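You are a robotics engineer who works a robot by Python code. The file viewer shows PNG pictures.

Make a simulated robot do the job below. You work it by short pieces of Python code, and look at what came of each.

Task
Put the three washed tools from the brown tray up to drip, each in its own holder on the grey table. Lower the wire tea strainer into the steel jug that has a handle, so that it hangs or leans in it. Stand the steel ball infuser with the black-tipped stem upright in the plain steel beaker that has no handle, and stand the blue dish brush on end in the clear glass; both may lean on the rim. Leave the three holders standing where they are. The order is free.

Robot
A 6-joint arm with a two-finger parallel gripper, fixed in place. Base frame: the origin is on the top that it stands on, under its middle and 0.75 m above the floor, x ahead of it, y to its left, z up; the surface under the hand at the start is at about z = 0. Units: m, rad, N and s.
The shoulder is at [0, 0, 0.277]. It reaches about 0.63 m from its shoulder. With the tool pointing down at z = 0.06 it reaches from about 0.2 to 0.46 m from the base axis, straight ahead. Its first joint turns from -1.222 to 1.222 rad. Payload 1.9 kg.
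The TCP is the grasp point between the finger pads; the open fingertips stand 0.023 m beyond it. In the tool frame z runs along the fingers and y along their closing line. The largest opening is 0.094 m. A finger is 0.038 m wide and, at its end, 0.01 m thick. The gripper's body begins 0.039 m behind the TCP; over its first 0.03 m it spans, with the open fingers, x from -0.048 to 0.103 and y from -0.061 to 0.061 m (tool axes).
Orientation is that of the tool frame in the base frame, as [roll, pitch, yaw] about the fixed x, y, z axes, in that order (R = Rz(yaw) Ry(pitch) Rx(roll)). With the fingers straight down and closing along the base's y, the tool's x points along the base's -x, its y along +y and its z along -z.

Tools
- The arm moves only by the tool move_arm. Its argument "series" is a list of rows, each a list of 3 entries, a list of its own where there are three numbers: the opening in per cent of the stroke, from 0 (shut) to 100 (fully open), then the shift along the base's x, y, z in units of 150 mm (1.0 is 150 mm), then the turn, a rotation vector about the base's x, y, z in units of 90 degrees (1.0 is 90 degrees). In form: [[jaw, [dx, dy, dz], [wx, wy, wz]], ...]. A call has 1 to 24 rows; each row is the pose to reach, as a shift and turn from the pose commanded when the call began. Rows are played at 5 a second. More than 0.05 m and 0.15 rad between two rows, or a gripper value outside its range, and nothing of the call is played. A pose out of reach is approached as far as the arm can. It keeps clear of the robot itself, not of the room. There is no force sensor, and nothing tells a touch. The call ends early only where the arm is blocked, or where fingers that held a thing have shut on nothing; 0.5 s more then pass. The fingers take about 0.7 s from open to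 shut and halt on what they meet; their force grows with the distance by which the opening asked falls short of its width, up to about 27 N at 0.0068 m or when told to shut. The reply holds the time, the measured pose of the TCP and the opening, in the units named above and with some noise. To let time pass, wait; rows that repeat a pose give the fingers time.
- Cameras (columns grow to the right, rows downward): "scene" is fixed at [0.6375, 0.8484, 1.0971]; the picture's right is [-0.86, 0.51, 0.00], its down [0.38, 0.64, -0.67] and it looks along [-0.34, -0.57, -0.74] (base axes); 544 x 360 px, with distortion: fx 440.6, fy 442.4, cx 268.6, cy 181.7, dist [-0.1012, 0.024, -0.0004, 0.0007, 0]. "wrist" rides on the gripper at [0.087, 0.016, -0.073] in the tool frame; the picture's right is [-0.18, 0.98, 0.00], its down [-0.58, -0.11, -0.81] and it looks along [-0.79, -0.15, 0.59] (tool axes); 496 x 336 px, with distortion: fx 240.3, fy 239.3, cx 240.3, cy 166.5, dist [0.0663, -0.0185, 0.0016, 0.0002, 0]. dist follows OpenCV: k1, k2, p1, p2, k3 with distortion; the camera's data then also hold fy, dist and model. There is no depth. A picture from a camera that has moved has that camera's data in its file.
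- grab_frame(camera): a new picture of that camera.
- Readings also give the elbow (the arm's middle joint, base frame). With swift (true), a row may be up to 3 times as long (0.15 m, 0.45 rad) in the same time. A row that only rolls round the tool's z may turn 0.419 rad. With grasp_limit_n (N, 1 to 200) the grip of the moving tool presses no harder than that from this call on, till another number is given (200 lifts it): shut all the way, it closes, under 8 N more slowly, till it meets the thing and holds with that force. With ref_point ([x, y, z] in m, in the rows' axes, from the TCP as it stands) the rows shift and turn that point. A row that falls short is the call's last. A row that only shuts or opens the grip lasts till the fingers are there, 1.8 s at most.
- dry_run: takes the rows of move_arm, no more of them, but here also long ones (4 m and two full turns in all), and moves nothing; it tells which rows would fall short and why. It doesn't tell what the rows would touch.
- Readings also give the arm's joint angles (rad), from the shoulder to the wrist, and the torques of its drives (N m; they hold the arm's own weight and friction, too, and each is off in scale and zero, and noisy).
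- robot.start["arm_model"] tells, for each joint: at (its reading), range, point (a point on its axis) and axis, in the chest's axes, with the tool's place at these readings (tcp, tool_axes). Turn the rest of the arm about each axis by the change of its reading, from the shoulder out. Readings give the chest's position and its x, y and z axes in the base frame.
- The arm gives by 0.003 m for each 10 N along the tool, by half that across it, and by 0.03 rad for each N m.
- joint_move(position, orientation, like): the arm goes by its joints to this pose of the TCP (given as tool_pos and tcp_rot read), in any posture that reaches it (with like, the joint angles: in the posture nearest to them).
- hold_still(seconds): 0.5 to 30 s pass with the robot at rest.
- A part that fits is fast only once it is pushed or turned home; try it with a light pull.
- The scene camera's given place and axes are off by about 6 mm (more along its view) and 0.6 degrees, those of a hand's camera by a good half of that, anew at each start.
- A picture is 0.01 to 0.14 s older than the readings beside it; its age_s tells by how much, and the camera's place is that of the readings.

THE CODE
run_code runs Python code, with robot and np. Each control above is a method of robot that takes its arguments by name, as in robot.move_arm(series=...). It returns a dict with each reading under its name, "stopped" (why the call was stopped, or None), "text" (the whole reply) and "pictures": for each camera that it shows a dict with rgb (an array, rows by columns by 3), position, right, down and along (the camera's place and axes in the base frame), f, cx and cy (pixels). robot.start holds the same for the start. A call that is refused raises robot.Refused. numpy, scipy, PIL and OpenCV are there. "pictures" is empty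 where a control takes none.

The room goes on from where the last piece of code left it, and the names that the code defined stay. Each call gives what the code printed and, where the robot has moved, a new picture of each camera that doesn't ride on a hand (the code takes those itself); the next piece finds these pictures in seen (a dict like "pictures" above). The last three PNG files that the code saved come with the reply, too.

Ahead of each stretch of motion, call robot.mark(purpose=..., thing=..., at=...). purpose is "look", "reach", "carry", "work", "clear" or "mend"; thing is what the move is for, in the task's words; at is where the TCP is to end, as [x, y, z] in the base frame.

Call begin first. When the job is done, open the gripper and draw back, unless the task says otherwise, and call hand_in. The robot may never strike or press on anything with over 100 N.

Request:
begin()

```text
The code runs in /workdir/runs/start0.
time_s: 0.0
tool_pos: [0.1852, 0.2691, 0.3353]
tcp_rot: [3.141, 0.001, 3.139]
grip_width: 0.0942
joint angles: [-0.969, 0.398, 0.0, 1.306, -0.529, 1.728, 0.442]
joint torques: [0.65, -6.54, 0.21, -3.16, 0.0, 0.05, 0.04]
elbow: [0.0669, 0.102, 0.5049]
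chest position: [0.0005, 0.0, 0.2775]
chest axes: [[1.0, -0.0002, 0.0], [0.0002, 1.0, 0.0], [0.0, 0.0, 1.0]]
at 0 s; pictures: scene
```

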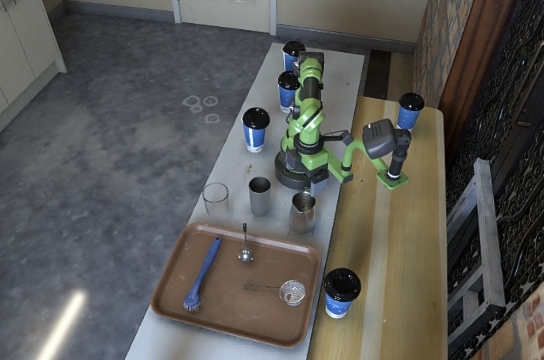

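```python
from PIL import Image
import cv2
s=robot.start
for k,v in s.items():
    if k!='pictures': print(k,v)
for k,v in s['pictures'].items():
    print(k,{a:b for a,b in v.items() if a!='rgb'})
r=robot.grab_frame(camera='wrist')
print(r['text'])
w0=r['pictures']['wrist']
print({a:b for a,b in w0.items() if a!='rgb'})
Image.fromarray(w0['rgb']).resize((1488,1008),Image.LANCZOS).save('w0.png')
sc0=s['pictures']['scene']
Image.fromarray(sc0['rgb'][150:360,130:380]).resize((1250,1050),Image.LANCZOS).save('s0.png')
```

```text
stopped None
text time_s: 0.0
tool_pos: [0.1852, 0.2691, 0.3353]
tcp_rot: [3.141, 0.001, 3.139]
grip_width: 0.0942
joint angles: [-0.969, 0.398, 0.0, 1.306, -0.529, 1.728, 0.442]
joint torques: [0.65, -6.54, 0.21, -3.16, 0.0, 0.05, 0.04]
elbow: [0.0669, 0.102, 0.5049]
chest position: [0.0005, 0.0, 0.2775]
chest axes: [[1.0, -0.0002, 0.0], [0.0002, 1.0, 0.0], [0.0, 0.0, 1.0]]
time_s 0.0
tool_pos [0.1852, 0.2691, 0.3353]
tcp_rot [3.141, 0.001, 3.139]
grip_width 0.0942
joint angles [-0.969, 0.398, 0.0, 1.306, -0.529, 1.728, 0.442]
joint torques [0.65, -6.54, 0.21, -3.16, 0.0, 0.05, 0.04]
elbow [0.0669, 0.102, 0.5049]
chest position [0.0005, 0.0, 0.2775]
chest axes [[1.0, -0.0002, 0.0], [0.0002, 1.0, 0.0], [0.0, 0.0, 1.0]]
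arm_model {'at': [-0.96936, 0.39846, 0.0, 1.30481, -0.52953, 1.72823, 0.44227], 'range': [[-1.18682, 1.18682], [-1.46608, 2.05949], [0.0, 0.0], [0.03491, 2.56563], [-2.86234, 2.86234], [-2.86234, 2.86234], [-3.00197, 3.00197]], 'point': [[0.0, 0.0, -0.107], [0.0, 0.0, 0.0], [0.017, 0.0247, 0.0712], [0.0692, 0.1009, 0.228], [0.1074, 0.1565, 0.2436], [0.1846, 0.269, 0.2254], [0.1846, 0.269, 0.1654]], 'axis': [[0.0, 0.0, -1.0], [-0.8245, 0.5658, 0.0], [0.0, 0.0, 0.0], [-0.8245, 0.5658, 0.0], [0.5608, 0.8173, -0.132], [-0.3684, 0.7841, -0.4995], [0.0, 0.0008, -1.0]], 'slides': [False, False, False, False, False, False, False], 'tcp': [0.1846, 0.2691, 0.0584], 'tool_axes': [[-1.0, 0.003, 0.0], [0.003, 1.0, 0.0008], [0.0, 0.0008, -1.0]]}
scene {'position': array([0.6375, 0.8484, 1.0971]), 'right': array([-0.8583,  0.5132,  0.    ]), 'down': array([ 0.3815,  0.638 , -0.6689]), 'along': array([-0.3433, -0.5741, -0.7433]), 'f': 440.6, 'cx': 268.6, 'cy': 181.7, 'fy': 442.4, 'dist': array([-0.1012,  0.024 , -0.0004,  0.0007,  0.    ]), 'model': 'radial', 'age_s': 0.032}
wrist {'position': array([0.0973, 0.2854, 0.4085]), 'right': array([ 0.1866,  0.9824, -0.001 ]), 'down': array([ 0.5818, -0.1097,  0.8059]), 'along': array([ 0.7916, -0.151 , -0.5921]), 'f': 240.3, 'cx': 240.3, 'cy': 166.5, 'fy': 239.3, 'dist': array([ 0.0663, -0.0185,  0.0016,  0.0002,  0.    ]), 'model': 'radial', 'age_s': 0.02}
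taken
{'position': array([0.0973, 0.2854, 0.4085]), 'right': array([ 0.1866,  0.9824, -0.001 ]), 'down': array([ 0.5818, -0.1097,  0.8059]), 'along': array([ 0.7916, -0.151 , -0.5921]), 'f': 240.3, 'cx': 240.3, 'cy': 166.5, 'fy': 239.3, 'dist': array([ 0.0663, -0.0185,  0.0016,  0.0002,  0.    ]), 'model': 'radial', 'age_s': 0.02}
at 0 s; pictures: w0.png, s0.png
```

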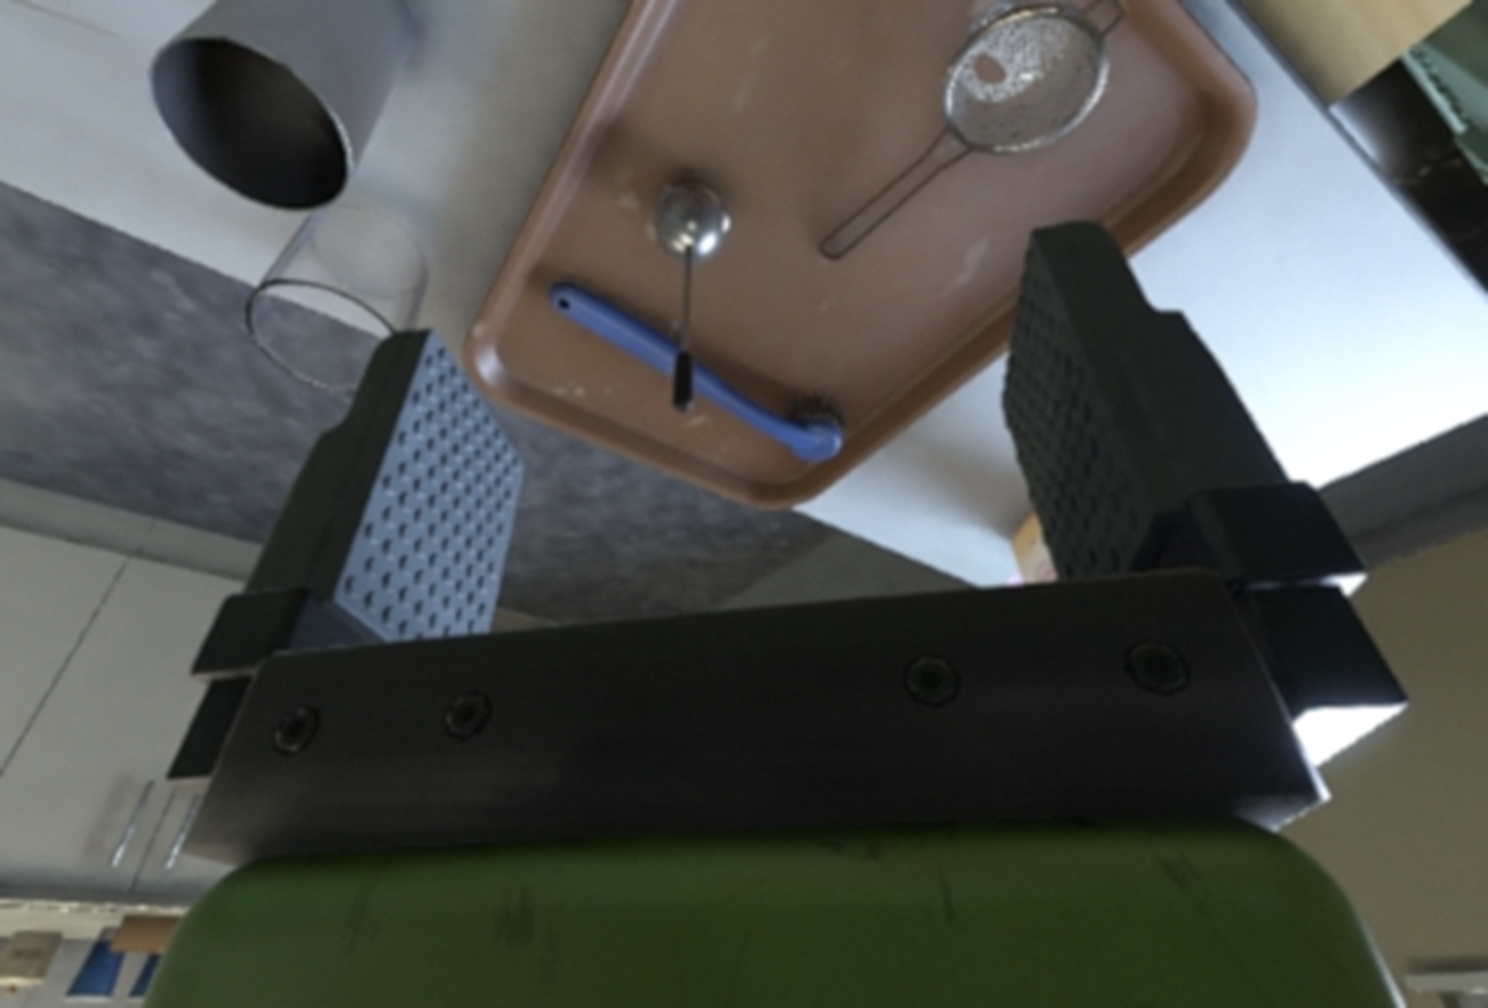

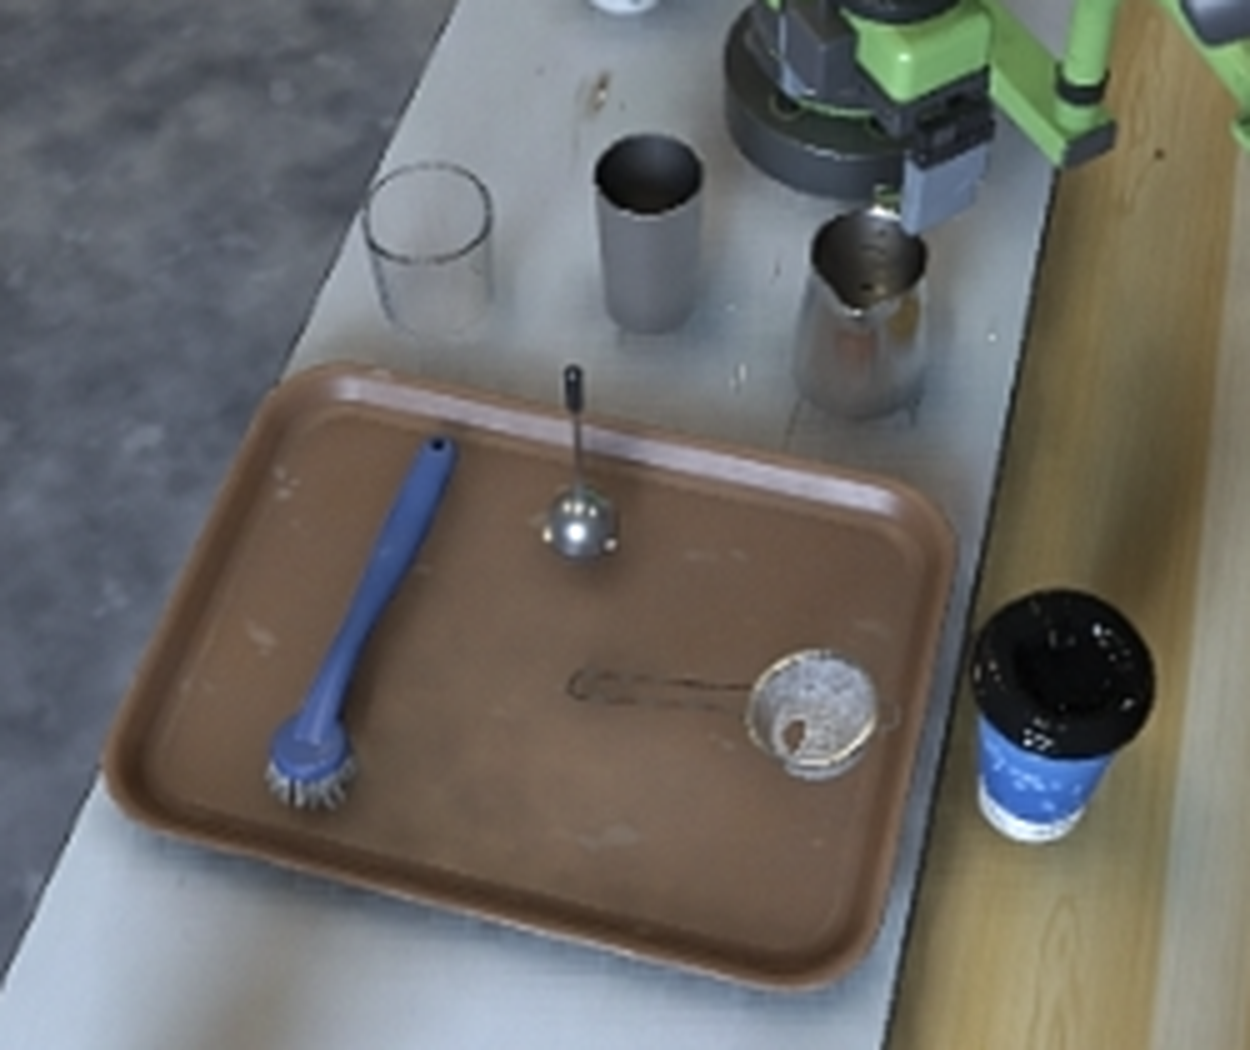

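```python
from scipy.spatial.transform import Rotation as Rot
def K(c): return np.array([[c['f'],0,c['cx']],[0,c['fy'],c['cy']],[0,0,1.]])
def Rc(c): return np.array([c['right'],c['down'],c['along']],float)
def ray(c,uv):
    p=cv2.undistortPointsIter(np.array([[uv]],float),K(c),np.array(c['dist'],float),None,None,(3,50,1e-9))[0,0]
    d=Rc(c).T@np.array([p[0],p[1],1.]); return np.array(c['position'],float),d/np.linalg.norm(d)
def proj(c,P):
    P=np.atleast_2d(np.array(P,float)); Q=(P-c['position'])@Rc(c).T
    return cv2.projectPoints(Q,np.zeros(3),np.zeros(3),K(c),np.array(c['dist'],float))[0][:,0]
def onz(c,uv,z):
    o,d=ray(c,uv); return o+d*(z-o[2])/d[2]
def tri(*obs):
    A=np.zeros((3,3));b=np.zeros(3);rs=[ray(c,uv) for c,uv in obs]
    for o,d in rs:
        M=np.eye(3)-np.outer(d,d);A+=M;b+=M@o
    P=np.linalg.solve(A,b)
    return P.round(4),[round(float(np.linalg.norm(np.cross(P-o,d))),4) for o,d in rs]
def avg(cam,n=6):
    ps=[robot.grab_frame(camera=cam)['pictures'][cam] for i in range(n)]
    c=dict(ps[-1]); c['rgb']=np.mean([p['rgb'].astype(float) for p in ps],0).round().astype(np.uint8); return c
def crop(c,x0,y0,x1,y1,k,name,grid=10,pts=None,gamma=1.0,lines=None):
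    im=c['rgb'][y0:y1,x0:x1]
    if gamma!=1: im=(255*(im/255.)**gamma).astype(np.uint8)
    im=cv2.resize(im,None,fx=k,fy=k,interpolation=cv2.INTER_CUBIC).copy()
    f=lambda u,v:(int(round((u-x0+.5)*k-.5)),int(round((v-y0+.5)*k-.5)))
    if grid:
        for u in range(-(-x0//grid)*grid,x1,grid):
            cv2.line(im,(f(u,0)[0],0),(f(u,0)[0],8),(255,255,0),1);cv2.putText(im,str(u),(f(u,0)[0]-12,20),0,.4,(255,255,0),1)
            for v in range(-(-y0//grid)*grid,y1,grid): cv2.circle(im,f(u,v),1,(255,255,0),-1)
        for v in range(-(-y0//grid)*grid,y1,grid):
            cv2.putText(im,str(v),(0,f(0,v)[1]+4),0,.4,(255,255,0),1)
    if pts is not None:
        for u,v in proj(c,pts):
            if abs(u)<5000 and abs(v)<5000: cv2.circle(im,f(u,v),2,(255,0,0),-1)
    if lines is not None:
        for L in lines:
            q=proj(c,L)
            for a,b in zip(q[:-1],q[1:]):
                if np.abs(a).max()<5000 and np.abs(b).max()<5000: cv2.line(im,f(*a),f(*b),(255,0,0),1)
    Image.fromarray(im).save(name)
np.set_printoptions(precision=4,suppress=True,linewidth=150)
S0=avg('scene',10);W0=avg('wrist',10)
crop(S0,195,170,325,275,10,'a.png')
crop(S0,175,230,320,325,9,'b.png')
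crop(W0,150,0,400,175,6,'c.png')
```

```text
at 0 s; pictures: a.png, b.png, c.png
```

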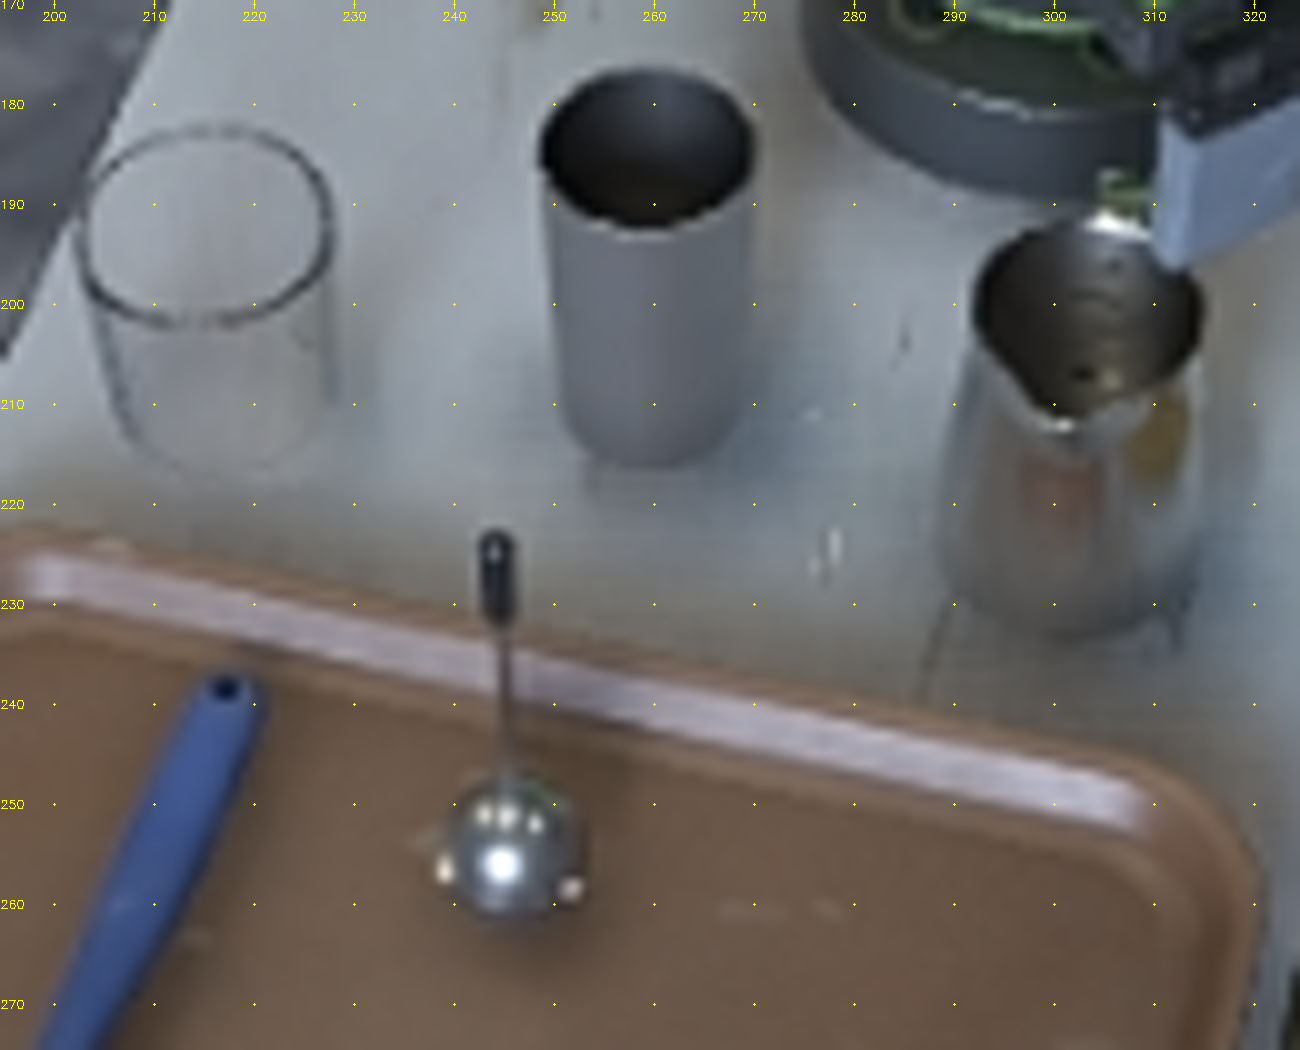

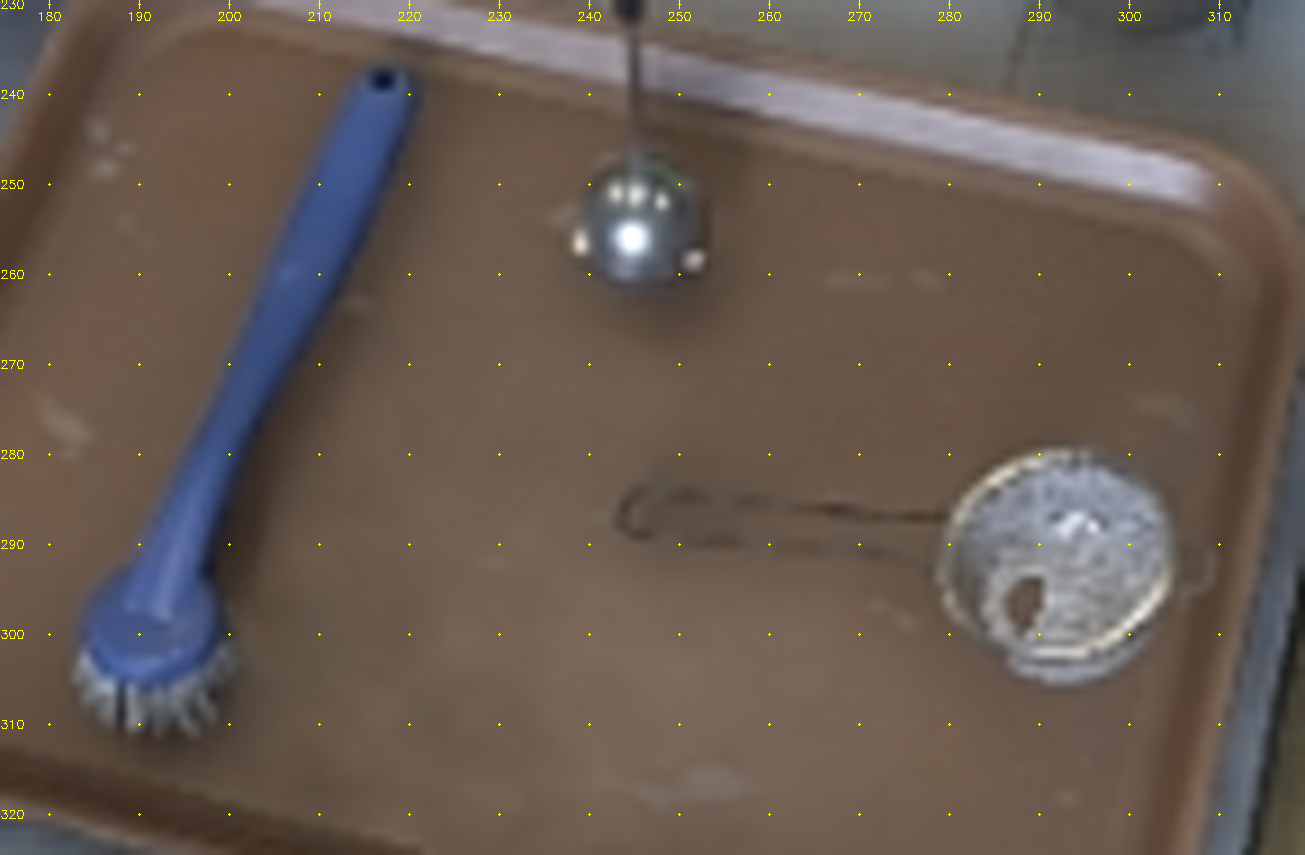

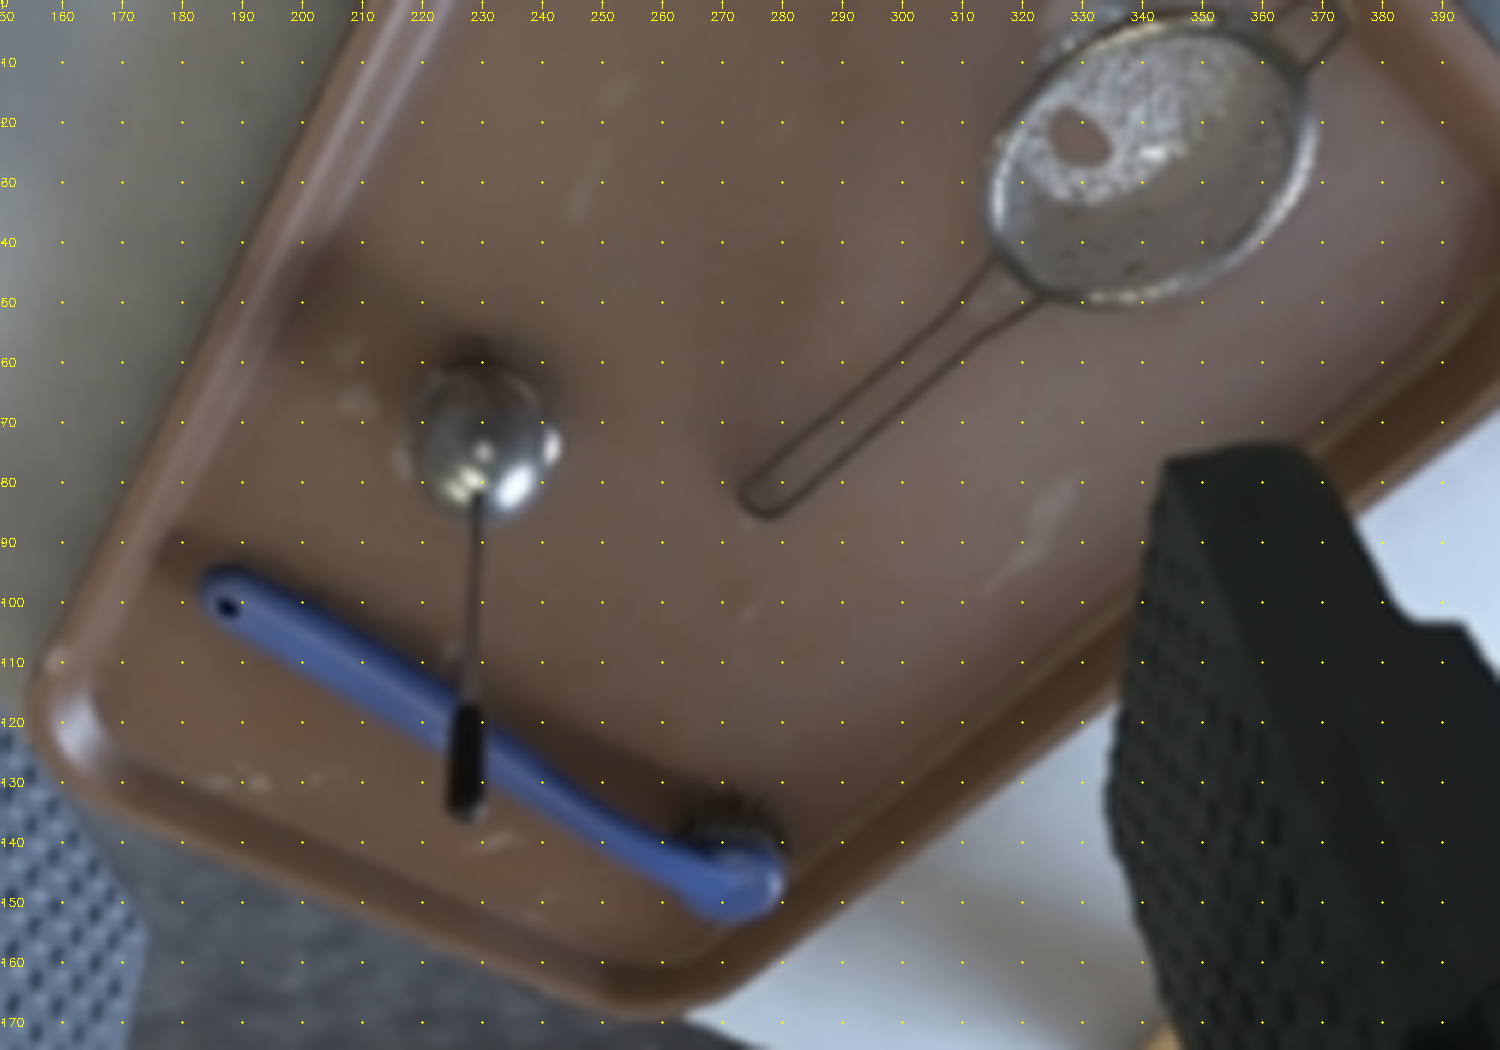

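```python
pairs={'ball':((245.7,254.7),(230.5,73.3)),'tiptop':((244.2,223.3),(227,135.5)),'tipbot':((244.5,231.5),(227.7,117.5)),
'hole':((217.1,238.4),(187.5,100.9)),'head':((191.2,299.5),(272,147.5)),'strend':((243.2,286.3),(274.3,84.6)),
'strc':((291.9,291.2),(341.5,26.5)),'strbot':((288.6,296.5),(329.7,22.5)),'stain':((186,248),(192.5,130)),'stain2':((181.5,276.8),(231,139.7)),'stain3':((251,317),(322,89))}
for k,(a,b) in pairs.items(): print(k,tri((S0,a),(W0,b)), onz(S0,a,0.003),onz(W0,b,0.003))
crop(W0,30,0,180,145,8,'a.png')
crop(S0,230,30,450,230,5,'b.png',grid=20)
```

```text
ball (array([0.3398, 0.2213, 0.0164]), [0.0004, 0.0004]) [0.336  0.2139 0.003 ] [0.3483 0.2188 0.003 ]
tiptop (array([0.3387, 0.2216, 0.169 ]), [0.002, 0.002]) [0.285  0.1123 0.003 ] [0.5084 0.1741 0.003 ]
tipbot (array([0.339 , 0.221 , 0.1313]), [0.0016, 0.0016]) [0.2991 0.1398 0.003 ] [0.4525 0.189  0.003 ]
hole (array([0.3847, 0.1241, 0.0131]), [0.0021, 0.0021]) [0.3821 0.1198 0.003 ] [0.3933 0.1177 0.003 ]
head (array([0.5363, 0.2789, 0.0337]), [0.001, 0.001]) [0.5331 0.2636 0.003 ] [0.5732 0.2774 0.003 ]
strend (array([ 0.3908,  0.2973, -0.002 ]), [0.0005, 0.0005]) [0.3918 0.3003 0.003 ] [0.3876 0.2967 0.003 ]
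strc (array([0.2915, 0.3962, 0.0311]), [0.0027, 0.0027]) [0.2841 0.3821 0.003 ] [0.3039 0.4066 0.003 ]
strbot (array([ 0.298 ,  0.389 , -0.0035]), [0.0009, 0.0009]) [0.3005 0.3909 0.003 ] [0.2942 0.388  0.003 ]
stain (array([0.4768, 0.0993, 0.0001]), [0.0019, 0.0019]) [0.477  0.1036 0.003 ] [0.4754 0.0986 0.003 ]
stain2 (array([ 0.5276,  0.1812, -0.001 ]), [0.0019, 0.0019]) [0.5276 0.1857 0.003 ] [0.5248 0.1804 0.003 ]
stain3 (array([0.4175, 0.3886, 0.0002]), [0.0006, 0.0006]) [0.4178 0.3903 0.003 ] [0.4158 0.3874 0.003 ]
at 0 s; pictures: a.png, b.png
```

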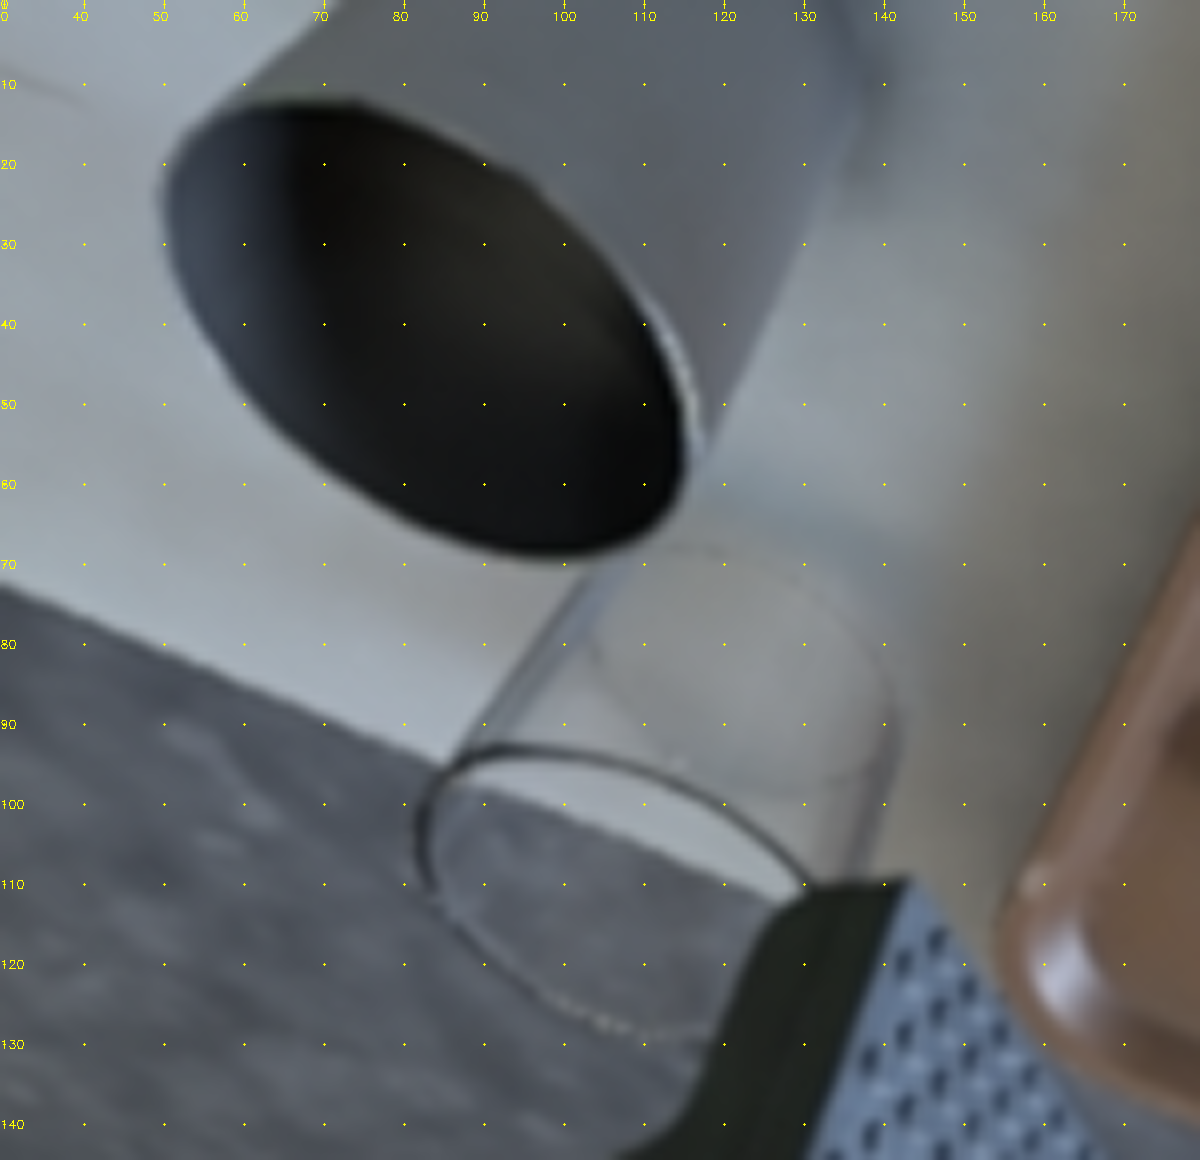

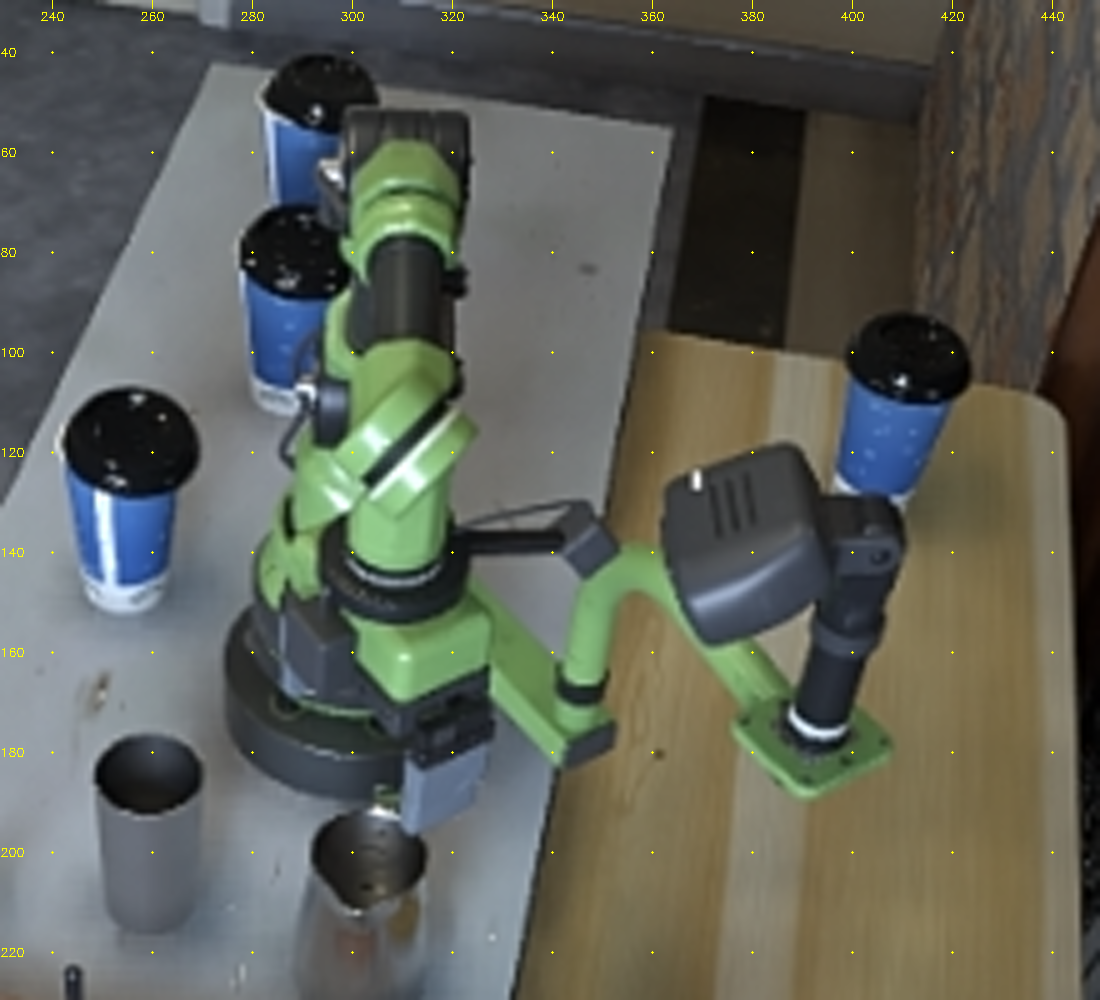

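```python
from scipy.optimize import least_squares
def px(pts,x0,y0,k): return [((u+.5)/k-.5+x0,(v+.5)/k-.5+y0) for u,v in pts]
def circ(c,r,n=48,nrm=(0,0,1)):
    nrm=np.array(nrm,float);nrm/=np.linalg.norm(nrm);a=np.cross(nrm,[0,1,0.01]);a/=np.linalg.norm(a);b=np.cross(nrm,a)
    t=np.linspace(0,2*np.pi,n+1);return np.array(c)+r*(np.outer(np.cos(t),a)+np.outer(np.sin(t),b))
def fitc(obs,x0,z=None):
    def f(x):
        zz=x[2] if z is None else z
        return [np.linalg.norm(onz(c,uv,zz)[:2]-x[:2])-x[3] for c,uvs in obs for uv in uvs]+[1e-4*(x[2]-zz)]
    r=least_squares(f,x0);return r.x,np.std(r.fun).round(4)
bkS=px([(540,150),(560,100),(600,75),(650,67),(700,77),(740,108),(755,150),(738,195),(700,219),(645,230),(595,220),(555,190)],195,170,10)
glS=px([(80,235),(100,175),(150,140),(215,129),(280,147),(320,190),(328,230),(305,283),(255,314),(195,323),(130,310),(92,280)],195,170,10)
jgS=px([(974,305),(990,260),(1030,228),(1075,216),(1190,275),(1205,315),(1190,360),(1160,388),(985,345)],195,170,10)
bkW=px([(158,205),(180,140),(240,105),(350,98),(440,130),(530,180),(610,260),(670,350),(692,450),(675,510),(620,550),(550,560),(450,542),(350,490),(250,400),(180,295)],30,0,8)
glW=px([(421,835),(440,785),(490,755),(550,750),(650,772),(740,825),(800,880),(435,895),(490,960),(560,1003),(630,1032),(690,1035)],30,0,8)
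print('beaker',fitc([(S0,bkS),(W0,bkW)],[.25,.1,.1,.03]))
print('glass',fitc([(S0,glS),(W0,glW)],[.35,.05,.1,.03]))
glWb=px([(680,547),(760,565),(830,610),(880,670),(897,730),(860,780),(780,797),(700,770),(620,700),(590,640)],30,0,8)
print('glass base',fitc([(W0,glWb)],[.35,.05,0,.03],z=0.))
bkSb=px([(565,410),(590,448),(650,468),(710,452),(740,410)],195,170,10)
print('beaker base',fitc([(S0,bkSb)],[.25,.1,0,.03],z=0.))
jgSb=px([(938,545),(960,595),(1010,628),(1065,638),(1130,624),(1175,590),(1195,545)],195,170,10)
print('jug base',fitc([(S0,jgSb)],[.15,.2,0,.03],z=0.))
for z in (.09,.1,.11,.12,.13): print(z,fitc([(S0,jgS)],[.15,.2,z,.03],z=z), fitc([(S0,bkS)],[.25,.1,z,.03],z=z))
stS=px([(940,568),(958,512),(1000,472),(1060,455),(1120,468),(1160,505),(1173,555),(1155,605),(1110,642),(1050,654),(990,638),(955,608)],175,230,9)
stW=px([(997,200),(1010,130),(1060,70),(1120,33),(1190,22),(1260,42),(1300,90),(1309,150),(1280,220),(1220,272),(1140,297),(1070,298),(1015,270)],150,0,6)
def fitc3(obs,x0):
    def f(x):
        n=np.array([x[4],x[5],1.]);o=[]
        for c,uvs in obs:
            for uv in uvs:
                p,d=ray(c,uv);t=(x[:3]-p)@n/(d@n);o.append(np.linalg.norm(p+t*d-x[:3])-x[3])
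        return o
    r=least_squares(f,x0);return r.x,np.std(r.fun).round(4)
print('strainer',fitc3([(S0,stS),(W0,stW)],[.29,.396,.03,.03,.1,-.1]))
print(proj(S0,[W0['position'],[0,0,0],[0.1852, 0.2691, 0.3353]]))
for uv in [(345,183),(336,317),(254,147)]: print(uv,onz(S0,uv,0))
```

```text
beaker (array([0.212 , 0.0764, 0.1115, 0.0335]), np.float64(0.0033))
glass (array([0.3326, 0.0182, 0.0895, 0.0395]), np.float64(0.0034))
glass base (array([0.3372, 0.0081, 0.    , 0.0338]), np.float64(0.0006))
beaker base (array([0.2148, 0.0875, 0.    , 0.0282]), np.float64(0.0001))
jug base (array([0.1322, 0.1984, 0.    , 0.0401]), np.float64(0.0005))
0.09 (array([0.1217, 0.1872, 0.09  , 0.0347]), np.float64(0.0007)) (array([0.2022, 0.065 , 0.09  , 0.0331]), np.float64(0.0003))
0.1 (array([0.1268, 0.1937, 0.1   , 0.0343]), np.float64(0.0007)) (array([0.2065, 0.0727, 0.1   , 0.0328]), np.float64(0.0003))
0.11 (array([0.1319, 0.2003, 0.11  , 0.034 ]), np.float64(0.0007)) (array([0.2108, 0.0805, 0.11  , 0.0325]), np.float64(0.0003))
0.12 (array([0.137 , 0.2069, 0.12  , 0.0336]), np.float64(0.0007)) (array([0.2152, 0.0883, 0.12  , 0.0322]), np.float64(0.0003))
0.13 (array([0.1422, 0.2134, 0.13  , 0.0333]), np.float64(0.0007)) (array([0.2195, 0.0961, 0.13  , 0.0318]), np.float64(0.0003))
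strainer (array([ 0.2923,  0.3955,  0.0329,  0.0348,  0.1237, -0.2016]), np.float64(0.0012))
[[343.771  136.4815]
 [300.9531 166.9826]
 [306.5762 168.0353]]
(345, 183) [-0.0859  0.1374  0.    ]
(336, 317) [0.2242 0.5053 0.    ]
(254, 147) [ 0.0899 -0.1699  0.    ]
at 0 s; pictures: none, as the robot has not moved
```

```python
am=robot.start['arm_model'];CH=np.array([0.0005,0,0.2772])
J=[0,1,3,4,5,6]
AT=np.array(am['at'])[J];RG=np.array(am['range'])[J];PT=np.array(am['point'])[J]+CH;AX=np.array(am['axis'])[J];AX/=np.linalg.norm(AX,axis=1)[:,None]
TCP0=np.array(am['tcp'])+CH;R0=Rot.from_matrix(np.array(am['tool_axes']).T).as_matrix()
def rv(a,t):
    Kx=np.array([[0,-a[2],a[1]],[a[2],0,-a[0]],[-a[1],a[0],0]]);return np.eye(3)+np.sin(t)*Kx+(1-np.cos(t))*Kx@Kx
def fk(q,allp=False):
    R=np.eye(3);t=np.zeros(3);P=[]
    for i in range(6):
        P.append(R@PT[i]+t)
        Ri=rv(AX[i],q[i]-AT[i]);ti=PT[i]-Ri@PT[i];t=R@ti+t;R=R@Ri
    p=R@TCP0+t
    return (p,R@R0,np.array(P)) if allp else (p,R@R0)
def ik(p,R,q0):
    def f(q):
        a,B=fk(q);return np.r_[a-p,0.2*Rot.from_matrix(B@R.T).as_rotvec()]
    r=least_squares(f,np.clip(q0,RG[:,0]+1e-4,RG[:,1]-1e-4),bounds=(RG[:,0],RG[:,1]),max_nfev=60)
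    return r.x,float(np.linalg.norm(r.fun))
d2r=np.deg2rad
def Rz(a): return rv([0,0,1],d2r(a))
def Ry(a): return rv([0,1,0],d2r(a))
def Rx(a): return rv([1,0,0],d2r(a))
RD=np.diag([-1.,1,-1])
def TR(yaw,tilt=0,roll=0):
    # yaw: azimuth that the camera looks to (tool -x); tilt>0: fingers point toward that azimuth (camera below)
    return Rz(yaw)@Ry(-tilt)@Rx(roll)@RD
print(fk(AT,True))
for yaw in (-90,-60,-30,0,30,60,90,135,180):
    print(yaw,ik(np.array([.34,.221,.16]),TR(yaw),AT),ik(np.array([.214,.085,.30]),TR(yaw),AT))
print(robot.dry_run(series=[[100,[1,-0.3,-1],[0,0,0]]])['text'])
```

```text
(array([0.1851, 0.2691, 0.3356]), array([[-1.    ,  0.003 ,  0.    ],
       [ 0.003 ,  1.    ,  0.0008],
       [ 0.    ,  0.0008, -1.    ]]), array([[0.0005, 0.    , 0.1702],
       [0.0005, 0.    , 0.2772],
       [0.0697, 0.1009, 0.5052],
       [0.1079, 0.1565, 0.5208],
       [0.1851, 0.269 , 0.5026],
       [0.1851, 0.269 , 0.4426]]))
-90 (array([-0.5771,  0.9241,  1.2019, -0.3273,  1.1926,  1.8205]), 4.4358201010499836e-13) (array([-0.379 ,  0.0494,  1.9723, -0.3706,  1.3209,  1.5791]), 5.374429126628829e-09)
-60 (array([-0.5771,  0.9241,  1.202 , -0.3273,  1.1926,  1.2969]), 4.887476292569091e-08) (array([-0.379 ,  0.0494,  1.9723, -0.3706,  1.3209,  1.0555]), 6.710720275737063e-10)
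-30 (array([-0.5771,  0.9241,  1.2019, -0.3273,  1.1926,  0.7733]), 4.904378890187847e-12) (array([-0.379 ,  0.0494,  1.9723, -0.3706,  1.3209,  0.5319]), 3.98378784633704e-09)
0 (array([-0.5771,  0.9241,  1.2019, -0.3273,  1.1926,  0.2497]), 3.0923443903413515e-12) (array([-0.379 ,  0.0494,  1.9723, -0.3706,  1.3209,  0.0082]), 3.1385041289496364e-09)
30 (array([-0.5771,  0.9241,  1.2018, -0.3273,  1.1927, -0.2739]), 2.2149202235948444e-12) (array([-0.379 ,  0.0494,  1.9722, -0.3706,  1.3209, -0.5154]), 4.396699531948871e-09)
60 (array([-0.5771,  0.9242,  1.2018, -0.3274,  1.1927, -0.7976]), 1.59542113233973e-12) (array([-0.379 ,  0.0494,  1.9722, -0.3707,  1.3209, -1.0389]), 2.8121703460703806e-14)
90 (array([-0.5771,  0.9242,  1.2017, -0.3274,  1.1928, -1.3211]), 1.505557014999213e-08) (array([-0.379 ,  0.0495,  1.9722, -0.3707,  1.3209, -1.5625]), 2.7148805433410496e-10)
135 (array([-0.5771,  0.9242,  1.2017, -0.3274,  1.1928, -2.1065]), 1.0121325413481399e-08) (array([-0.379 ,  0.0495,  1.9722, -0.3707,  1.3209, -2.3479]), 3.592754474849405e-09)
180 (array([-0.5771,  1.4425,  0.0349, -0.8071,  2.2483,  2.9116]), 0.040700175497788184) (array([-0.3114,  0.0575,  1.9473, -0.3328,  1.3662,  3.002 ]), 0.01570556155350793)
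every row is in reach
at 0 s; pictures: scene
```

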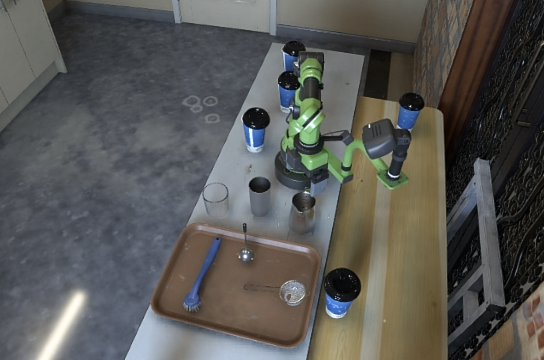

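```python
from scipy.spatial.transform import Slerp
from scipy.ndimage import gaussian_filter1d
CMD={'p':np.array([0.1852,0.2691,0.3353]),'R':Rot.from_euler('xyz',[3.141,0.001,3.139]).as_matrix(),'jaw':100.,'q':AT.copy()}
def path(wps,step=0.03,astep=0.12,smooth=0.6,start=None,ramp=2.0):
    p0,Ra=start if start else (CMD['p'],CMD['R'])
    ps=[np.array(p0,float)]+[np.array(w[0],float) for w in wps];Rs=[Ra]+[w[1] for w in wps]
    T=[0]
    for i in range(len(wps)):
        st=wps[i][2] if len(wps[i])>2 else step
        T.append(T[-1]+max(np.linalg.norm(ps[i+1]-ps[i])/st,np.linalg.norm(Rot.from_matrix(Rs[i+1]@Rs[i].T).as_rotvec())/astep,1e-3))
    dt=0.02;t=np.arange(-4,T[-1]+4,dt);tc=np.clip(t,0,T[-1])
    P=np.array([np.interp(tc,T,[p[k] for p in ps]) for k in range(3)]).T
    Q=Slerp(T,Rot.from_matrix(Rs))(tc).as_quat()
    for i in range(1,len(Q)):
        if Q[i]@Q[i-1]<0:Q[i]*=-1
    n=int(ramp/dt)|1;ker=np.ones(n)/n
    sm=lambda A:np.array([np.convolve(np.pad(a,n//2,mode='edge'),ker,'valid') for a in A.T]).T
    P=sm(P);Q=sm(Q)
    N=int(np.ceil(T[-1]+ramp));ts=np.linspace(-ramp/2,T[-1]+ramp/2,N+1)[1:]
    out=[(np.array([np.interp(x,t,P[:,k]) for k in range(3)]),Rot.from_quat([np.interp(x,t,Q[:,k]) for k in range(4)]).as_matrix()) for x in ts]
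    out[-1]=(ps[-1],Rs[-1]);return out
def mkrows(pl,jaws):
    return [[float(j),((p-CMD['p'])/0.15).tolist(),(Rot.from_matrix(R@CMD['R'].T).as_rotvec()/(np.pi/2)).tolist()] for (p,R),j in zip(pl,jaws)]
def chk(pl,q=None,v=True):
    q=CMD['q'] if q is None else q;Qs=[]
    for p,R in pl:
        q,e=ik(p,R,q);Qs.append(q)
        if v or e>1e-3: print(p.round(3),q.round(2),round(e,4))
    return np.array(Qs)
def report(r):
    CMD['q']=np.array(r['joint angles'])[J]
    Rm=Rot.from_euler('xyz',r['tcp_rot']).as_matrix()
    print('stopped',r['stopped'],'t',r['time_s'],'pos',r['tool_pos'],'err',np.array(r['tool_pos'])-CMD['p'],'rerr',Rot.from_matrix(Rm@CMD['R'].T).as_rotvec(),'grip',r['grip_width'],'q',CMD['q'],'tau',r['joint torques'])
def play(pl,jaw=None,jaws=None,**kw):
    if jaws is None:
        jaws=np.linspace(CMD['jaw'],CMD['jaw'] if jaw is None else jaw,len(pl)+1)[1:]
    for i in range(0,len(pl),24):
        a=pl[i:i+24];j=jaws[i:i+24]
        r=robot.move_arm(series=mkrows(a,j),**kw)
        CMD['p'],CMD['R'],CMD['jaw']=a[-1][0].copy(),a[-1][1].copy(),float(j[-1])
        try: report(r)
        except Exception as e: print(e,r['text'])
        if r['stopped']: print(r['text']);break
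    return r
def grip(j,**kw): return play([(CMD['p'],CMD['R'])],jaws=[j],**kw)
def full(c,name,k=3,**kw): crop(c,0,0,c['rgb'].shape[1],c['rgb'].shape[0],k,name,grid=kw.pop('grid',20),**kw)
pl=path([([.339,.221,.235],TR(95))],astep=0.14)
chk(pl,v=False)
robot.mark(purpose='reach',thing='steel ball infuser',at=[.339,.221,.16])
r=play(pl)
print(r['text'])
W1=avg('wrist',8);full(W1,'a.png')
S1=avg('scene',10);crop(S1,270,170,340,245,14,'b.png')
```

```text
stopped None t 3.5 pos [0.3388, 0.2219, 0.2343] err [-0.0002  0.0009 -0.0007] rerr [-0.0038 -0.0029  0.0005] grip 0.0942 q [-0.581  0.813  1.051 -0.447  1.518 -1.52 ] tau [0.46, -9.03, 0.11, -2.89, -0.06, -0.01, 0.06]
time_s: 3.5
tool_pos: [0.3388, 0.2219, 0.2343]
tcp_rot: [-3.139, -0.004, -1.483]
grip_width: 0.0942
joint angles: [-0.581, 0.813, 0.0, 1.051, -0.447, 1.518, -1.52]
joint torques: [0.46, -9.03, 0.11, -2.89, -0.06, -0.01, 0.06]
elbow: [0.1715, 0.1139, 0.4353]
joints allow a turn about the tool's z of: [4.538, -1.396]
chest position: [0.0005, 0.0, 0.2775]
chest axes: [[1.0, 0.0, 0.0], [0.0, 1.0, 0.0], [0.0, 0.0, 1.0]]
at 3 s; pictures: scene, a.png, b.png
```

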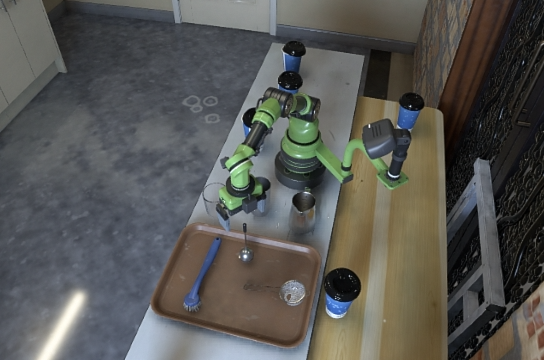

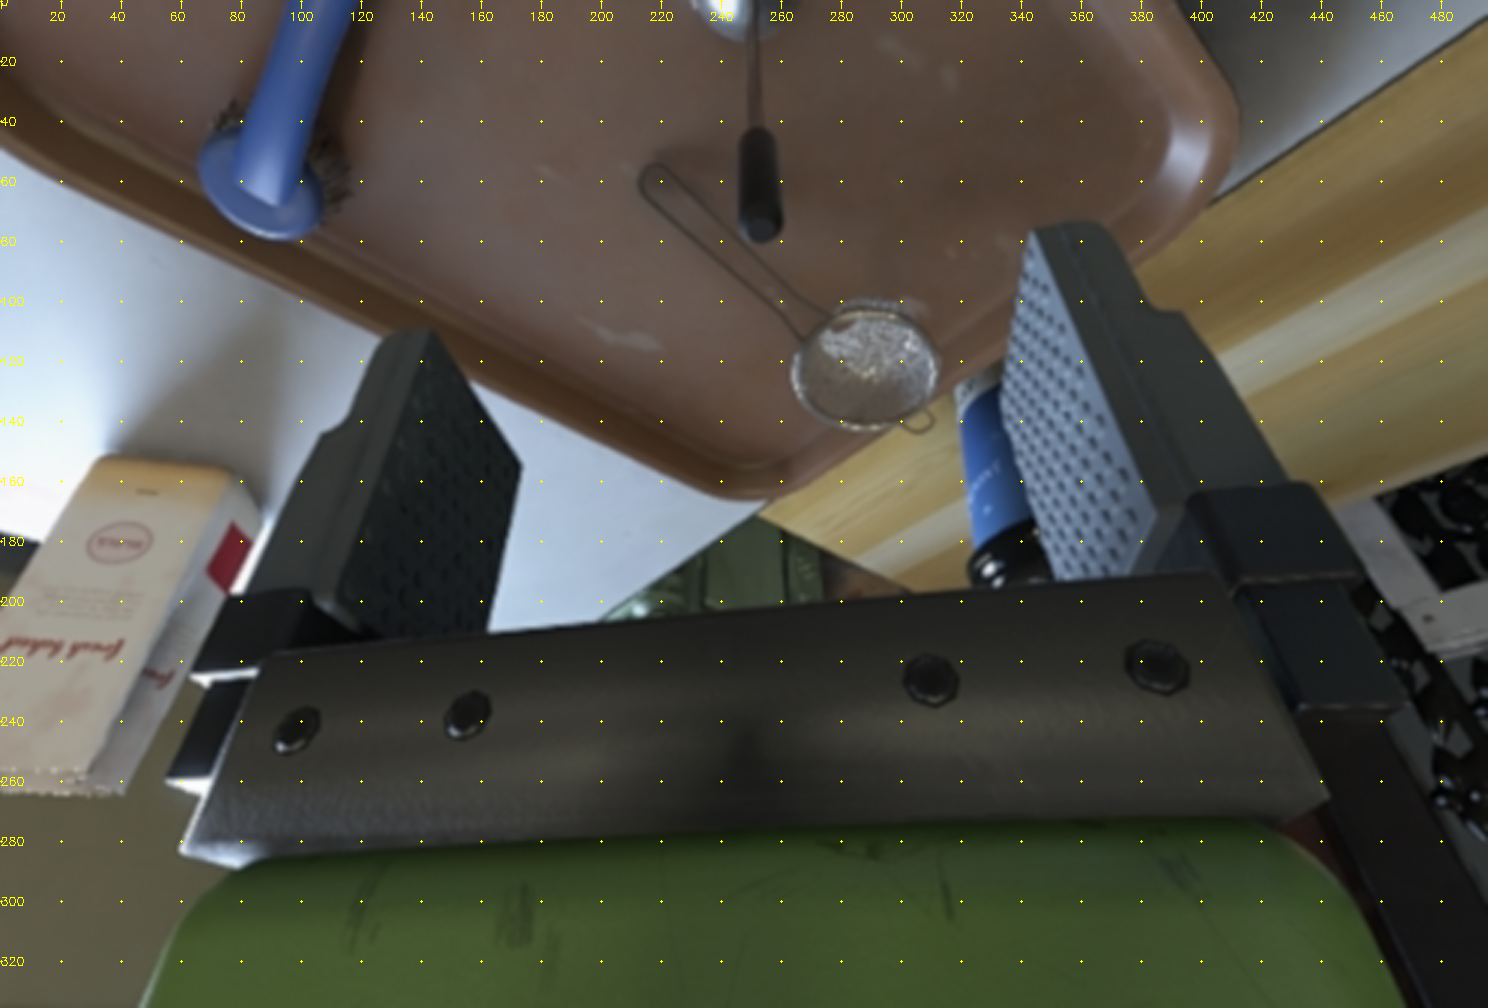

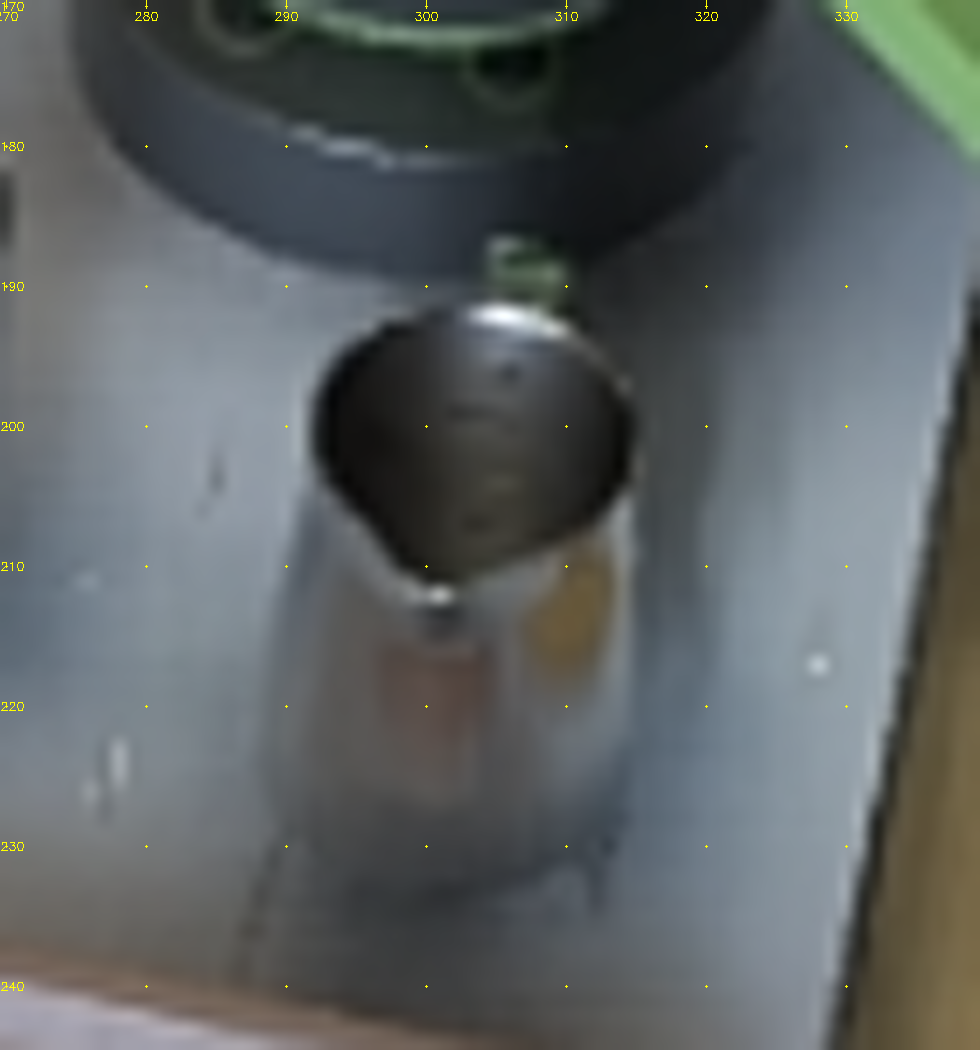

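```python
crop(W1,185,30,325,155,9,'a.png')
crop(W1,50,0,140,90,10,'b.png',gamma=0.8)
print(tri((W0,(227,135)),(W1,(253.5,76))),tri((W0,(227.7,117.5)),(W1,(252,45))))
print(proj(W1,[[.3388,.2219,.168],[.3388,.2219,.131]]))
```

```text
(array([0.332 , 0.2206, 0.1744]), [0.0015, 0.0015]) (array([0.3321, 0.2202, 0.1387]), [0.0017, 0.0017])
[[241.2521  75.0595]
 [241.2825  45.0445]]
at 3 s; pictures: a.png, b.png
```

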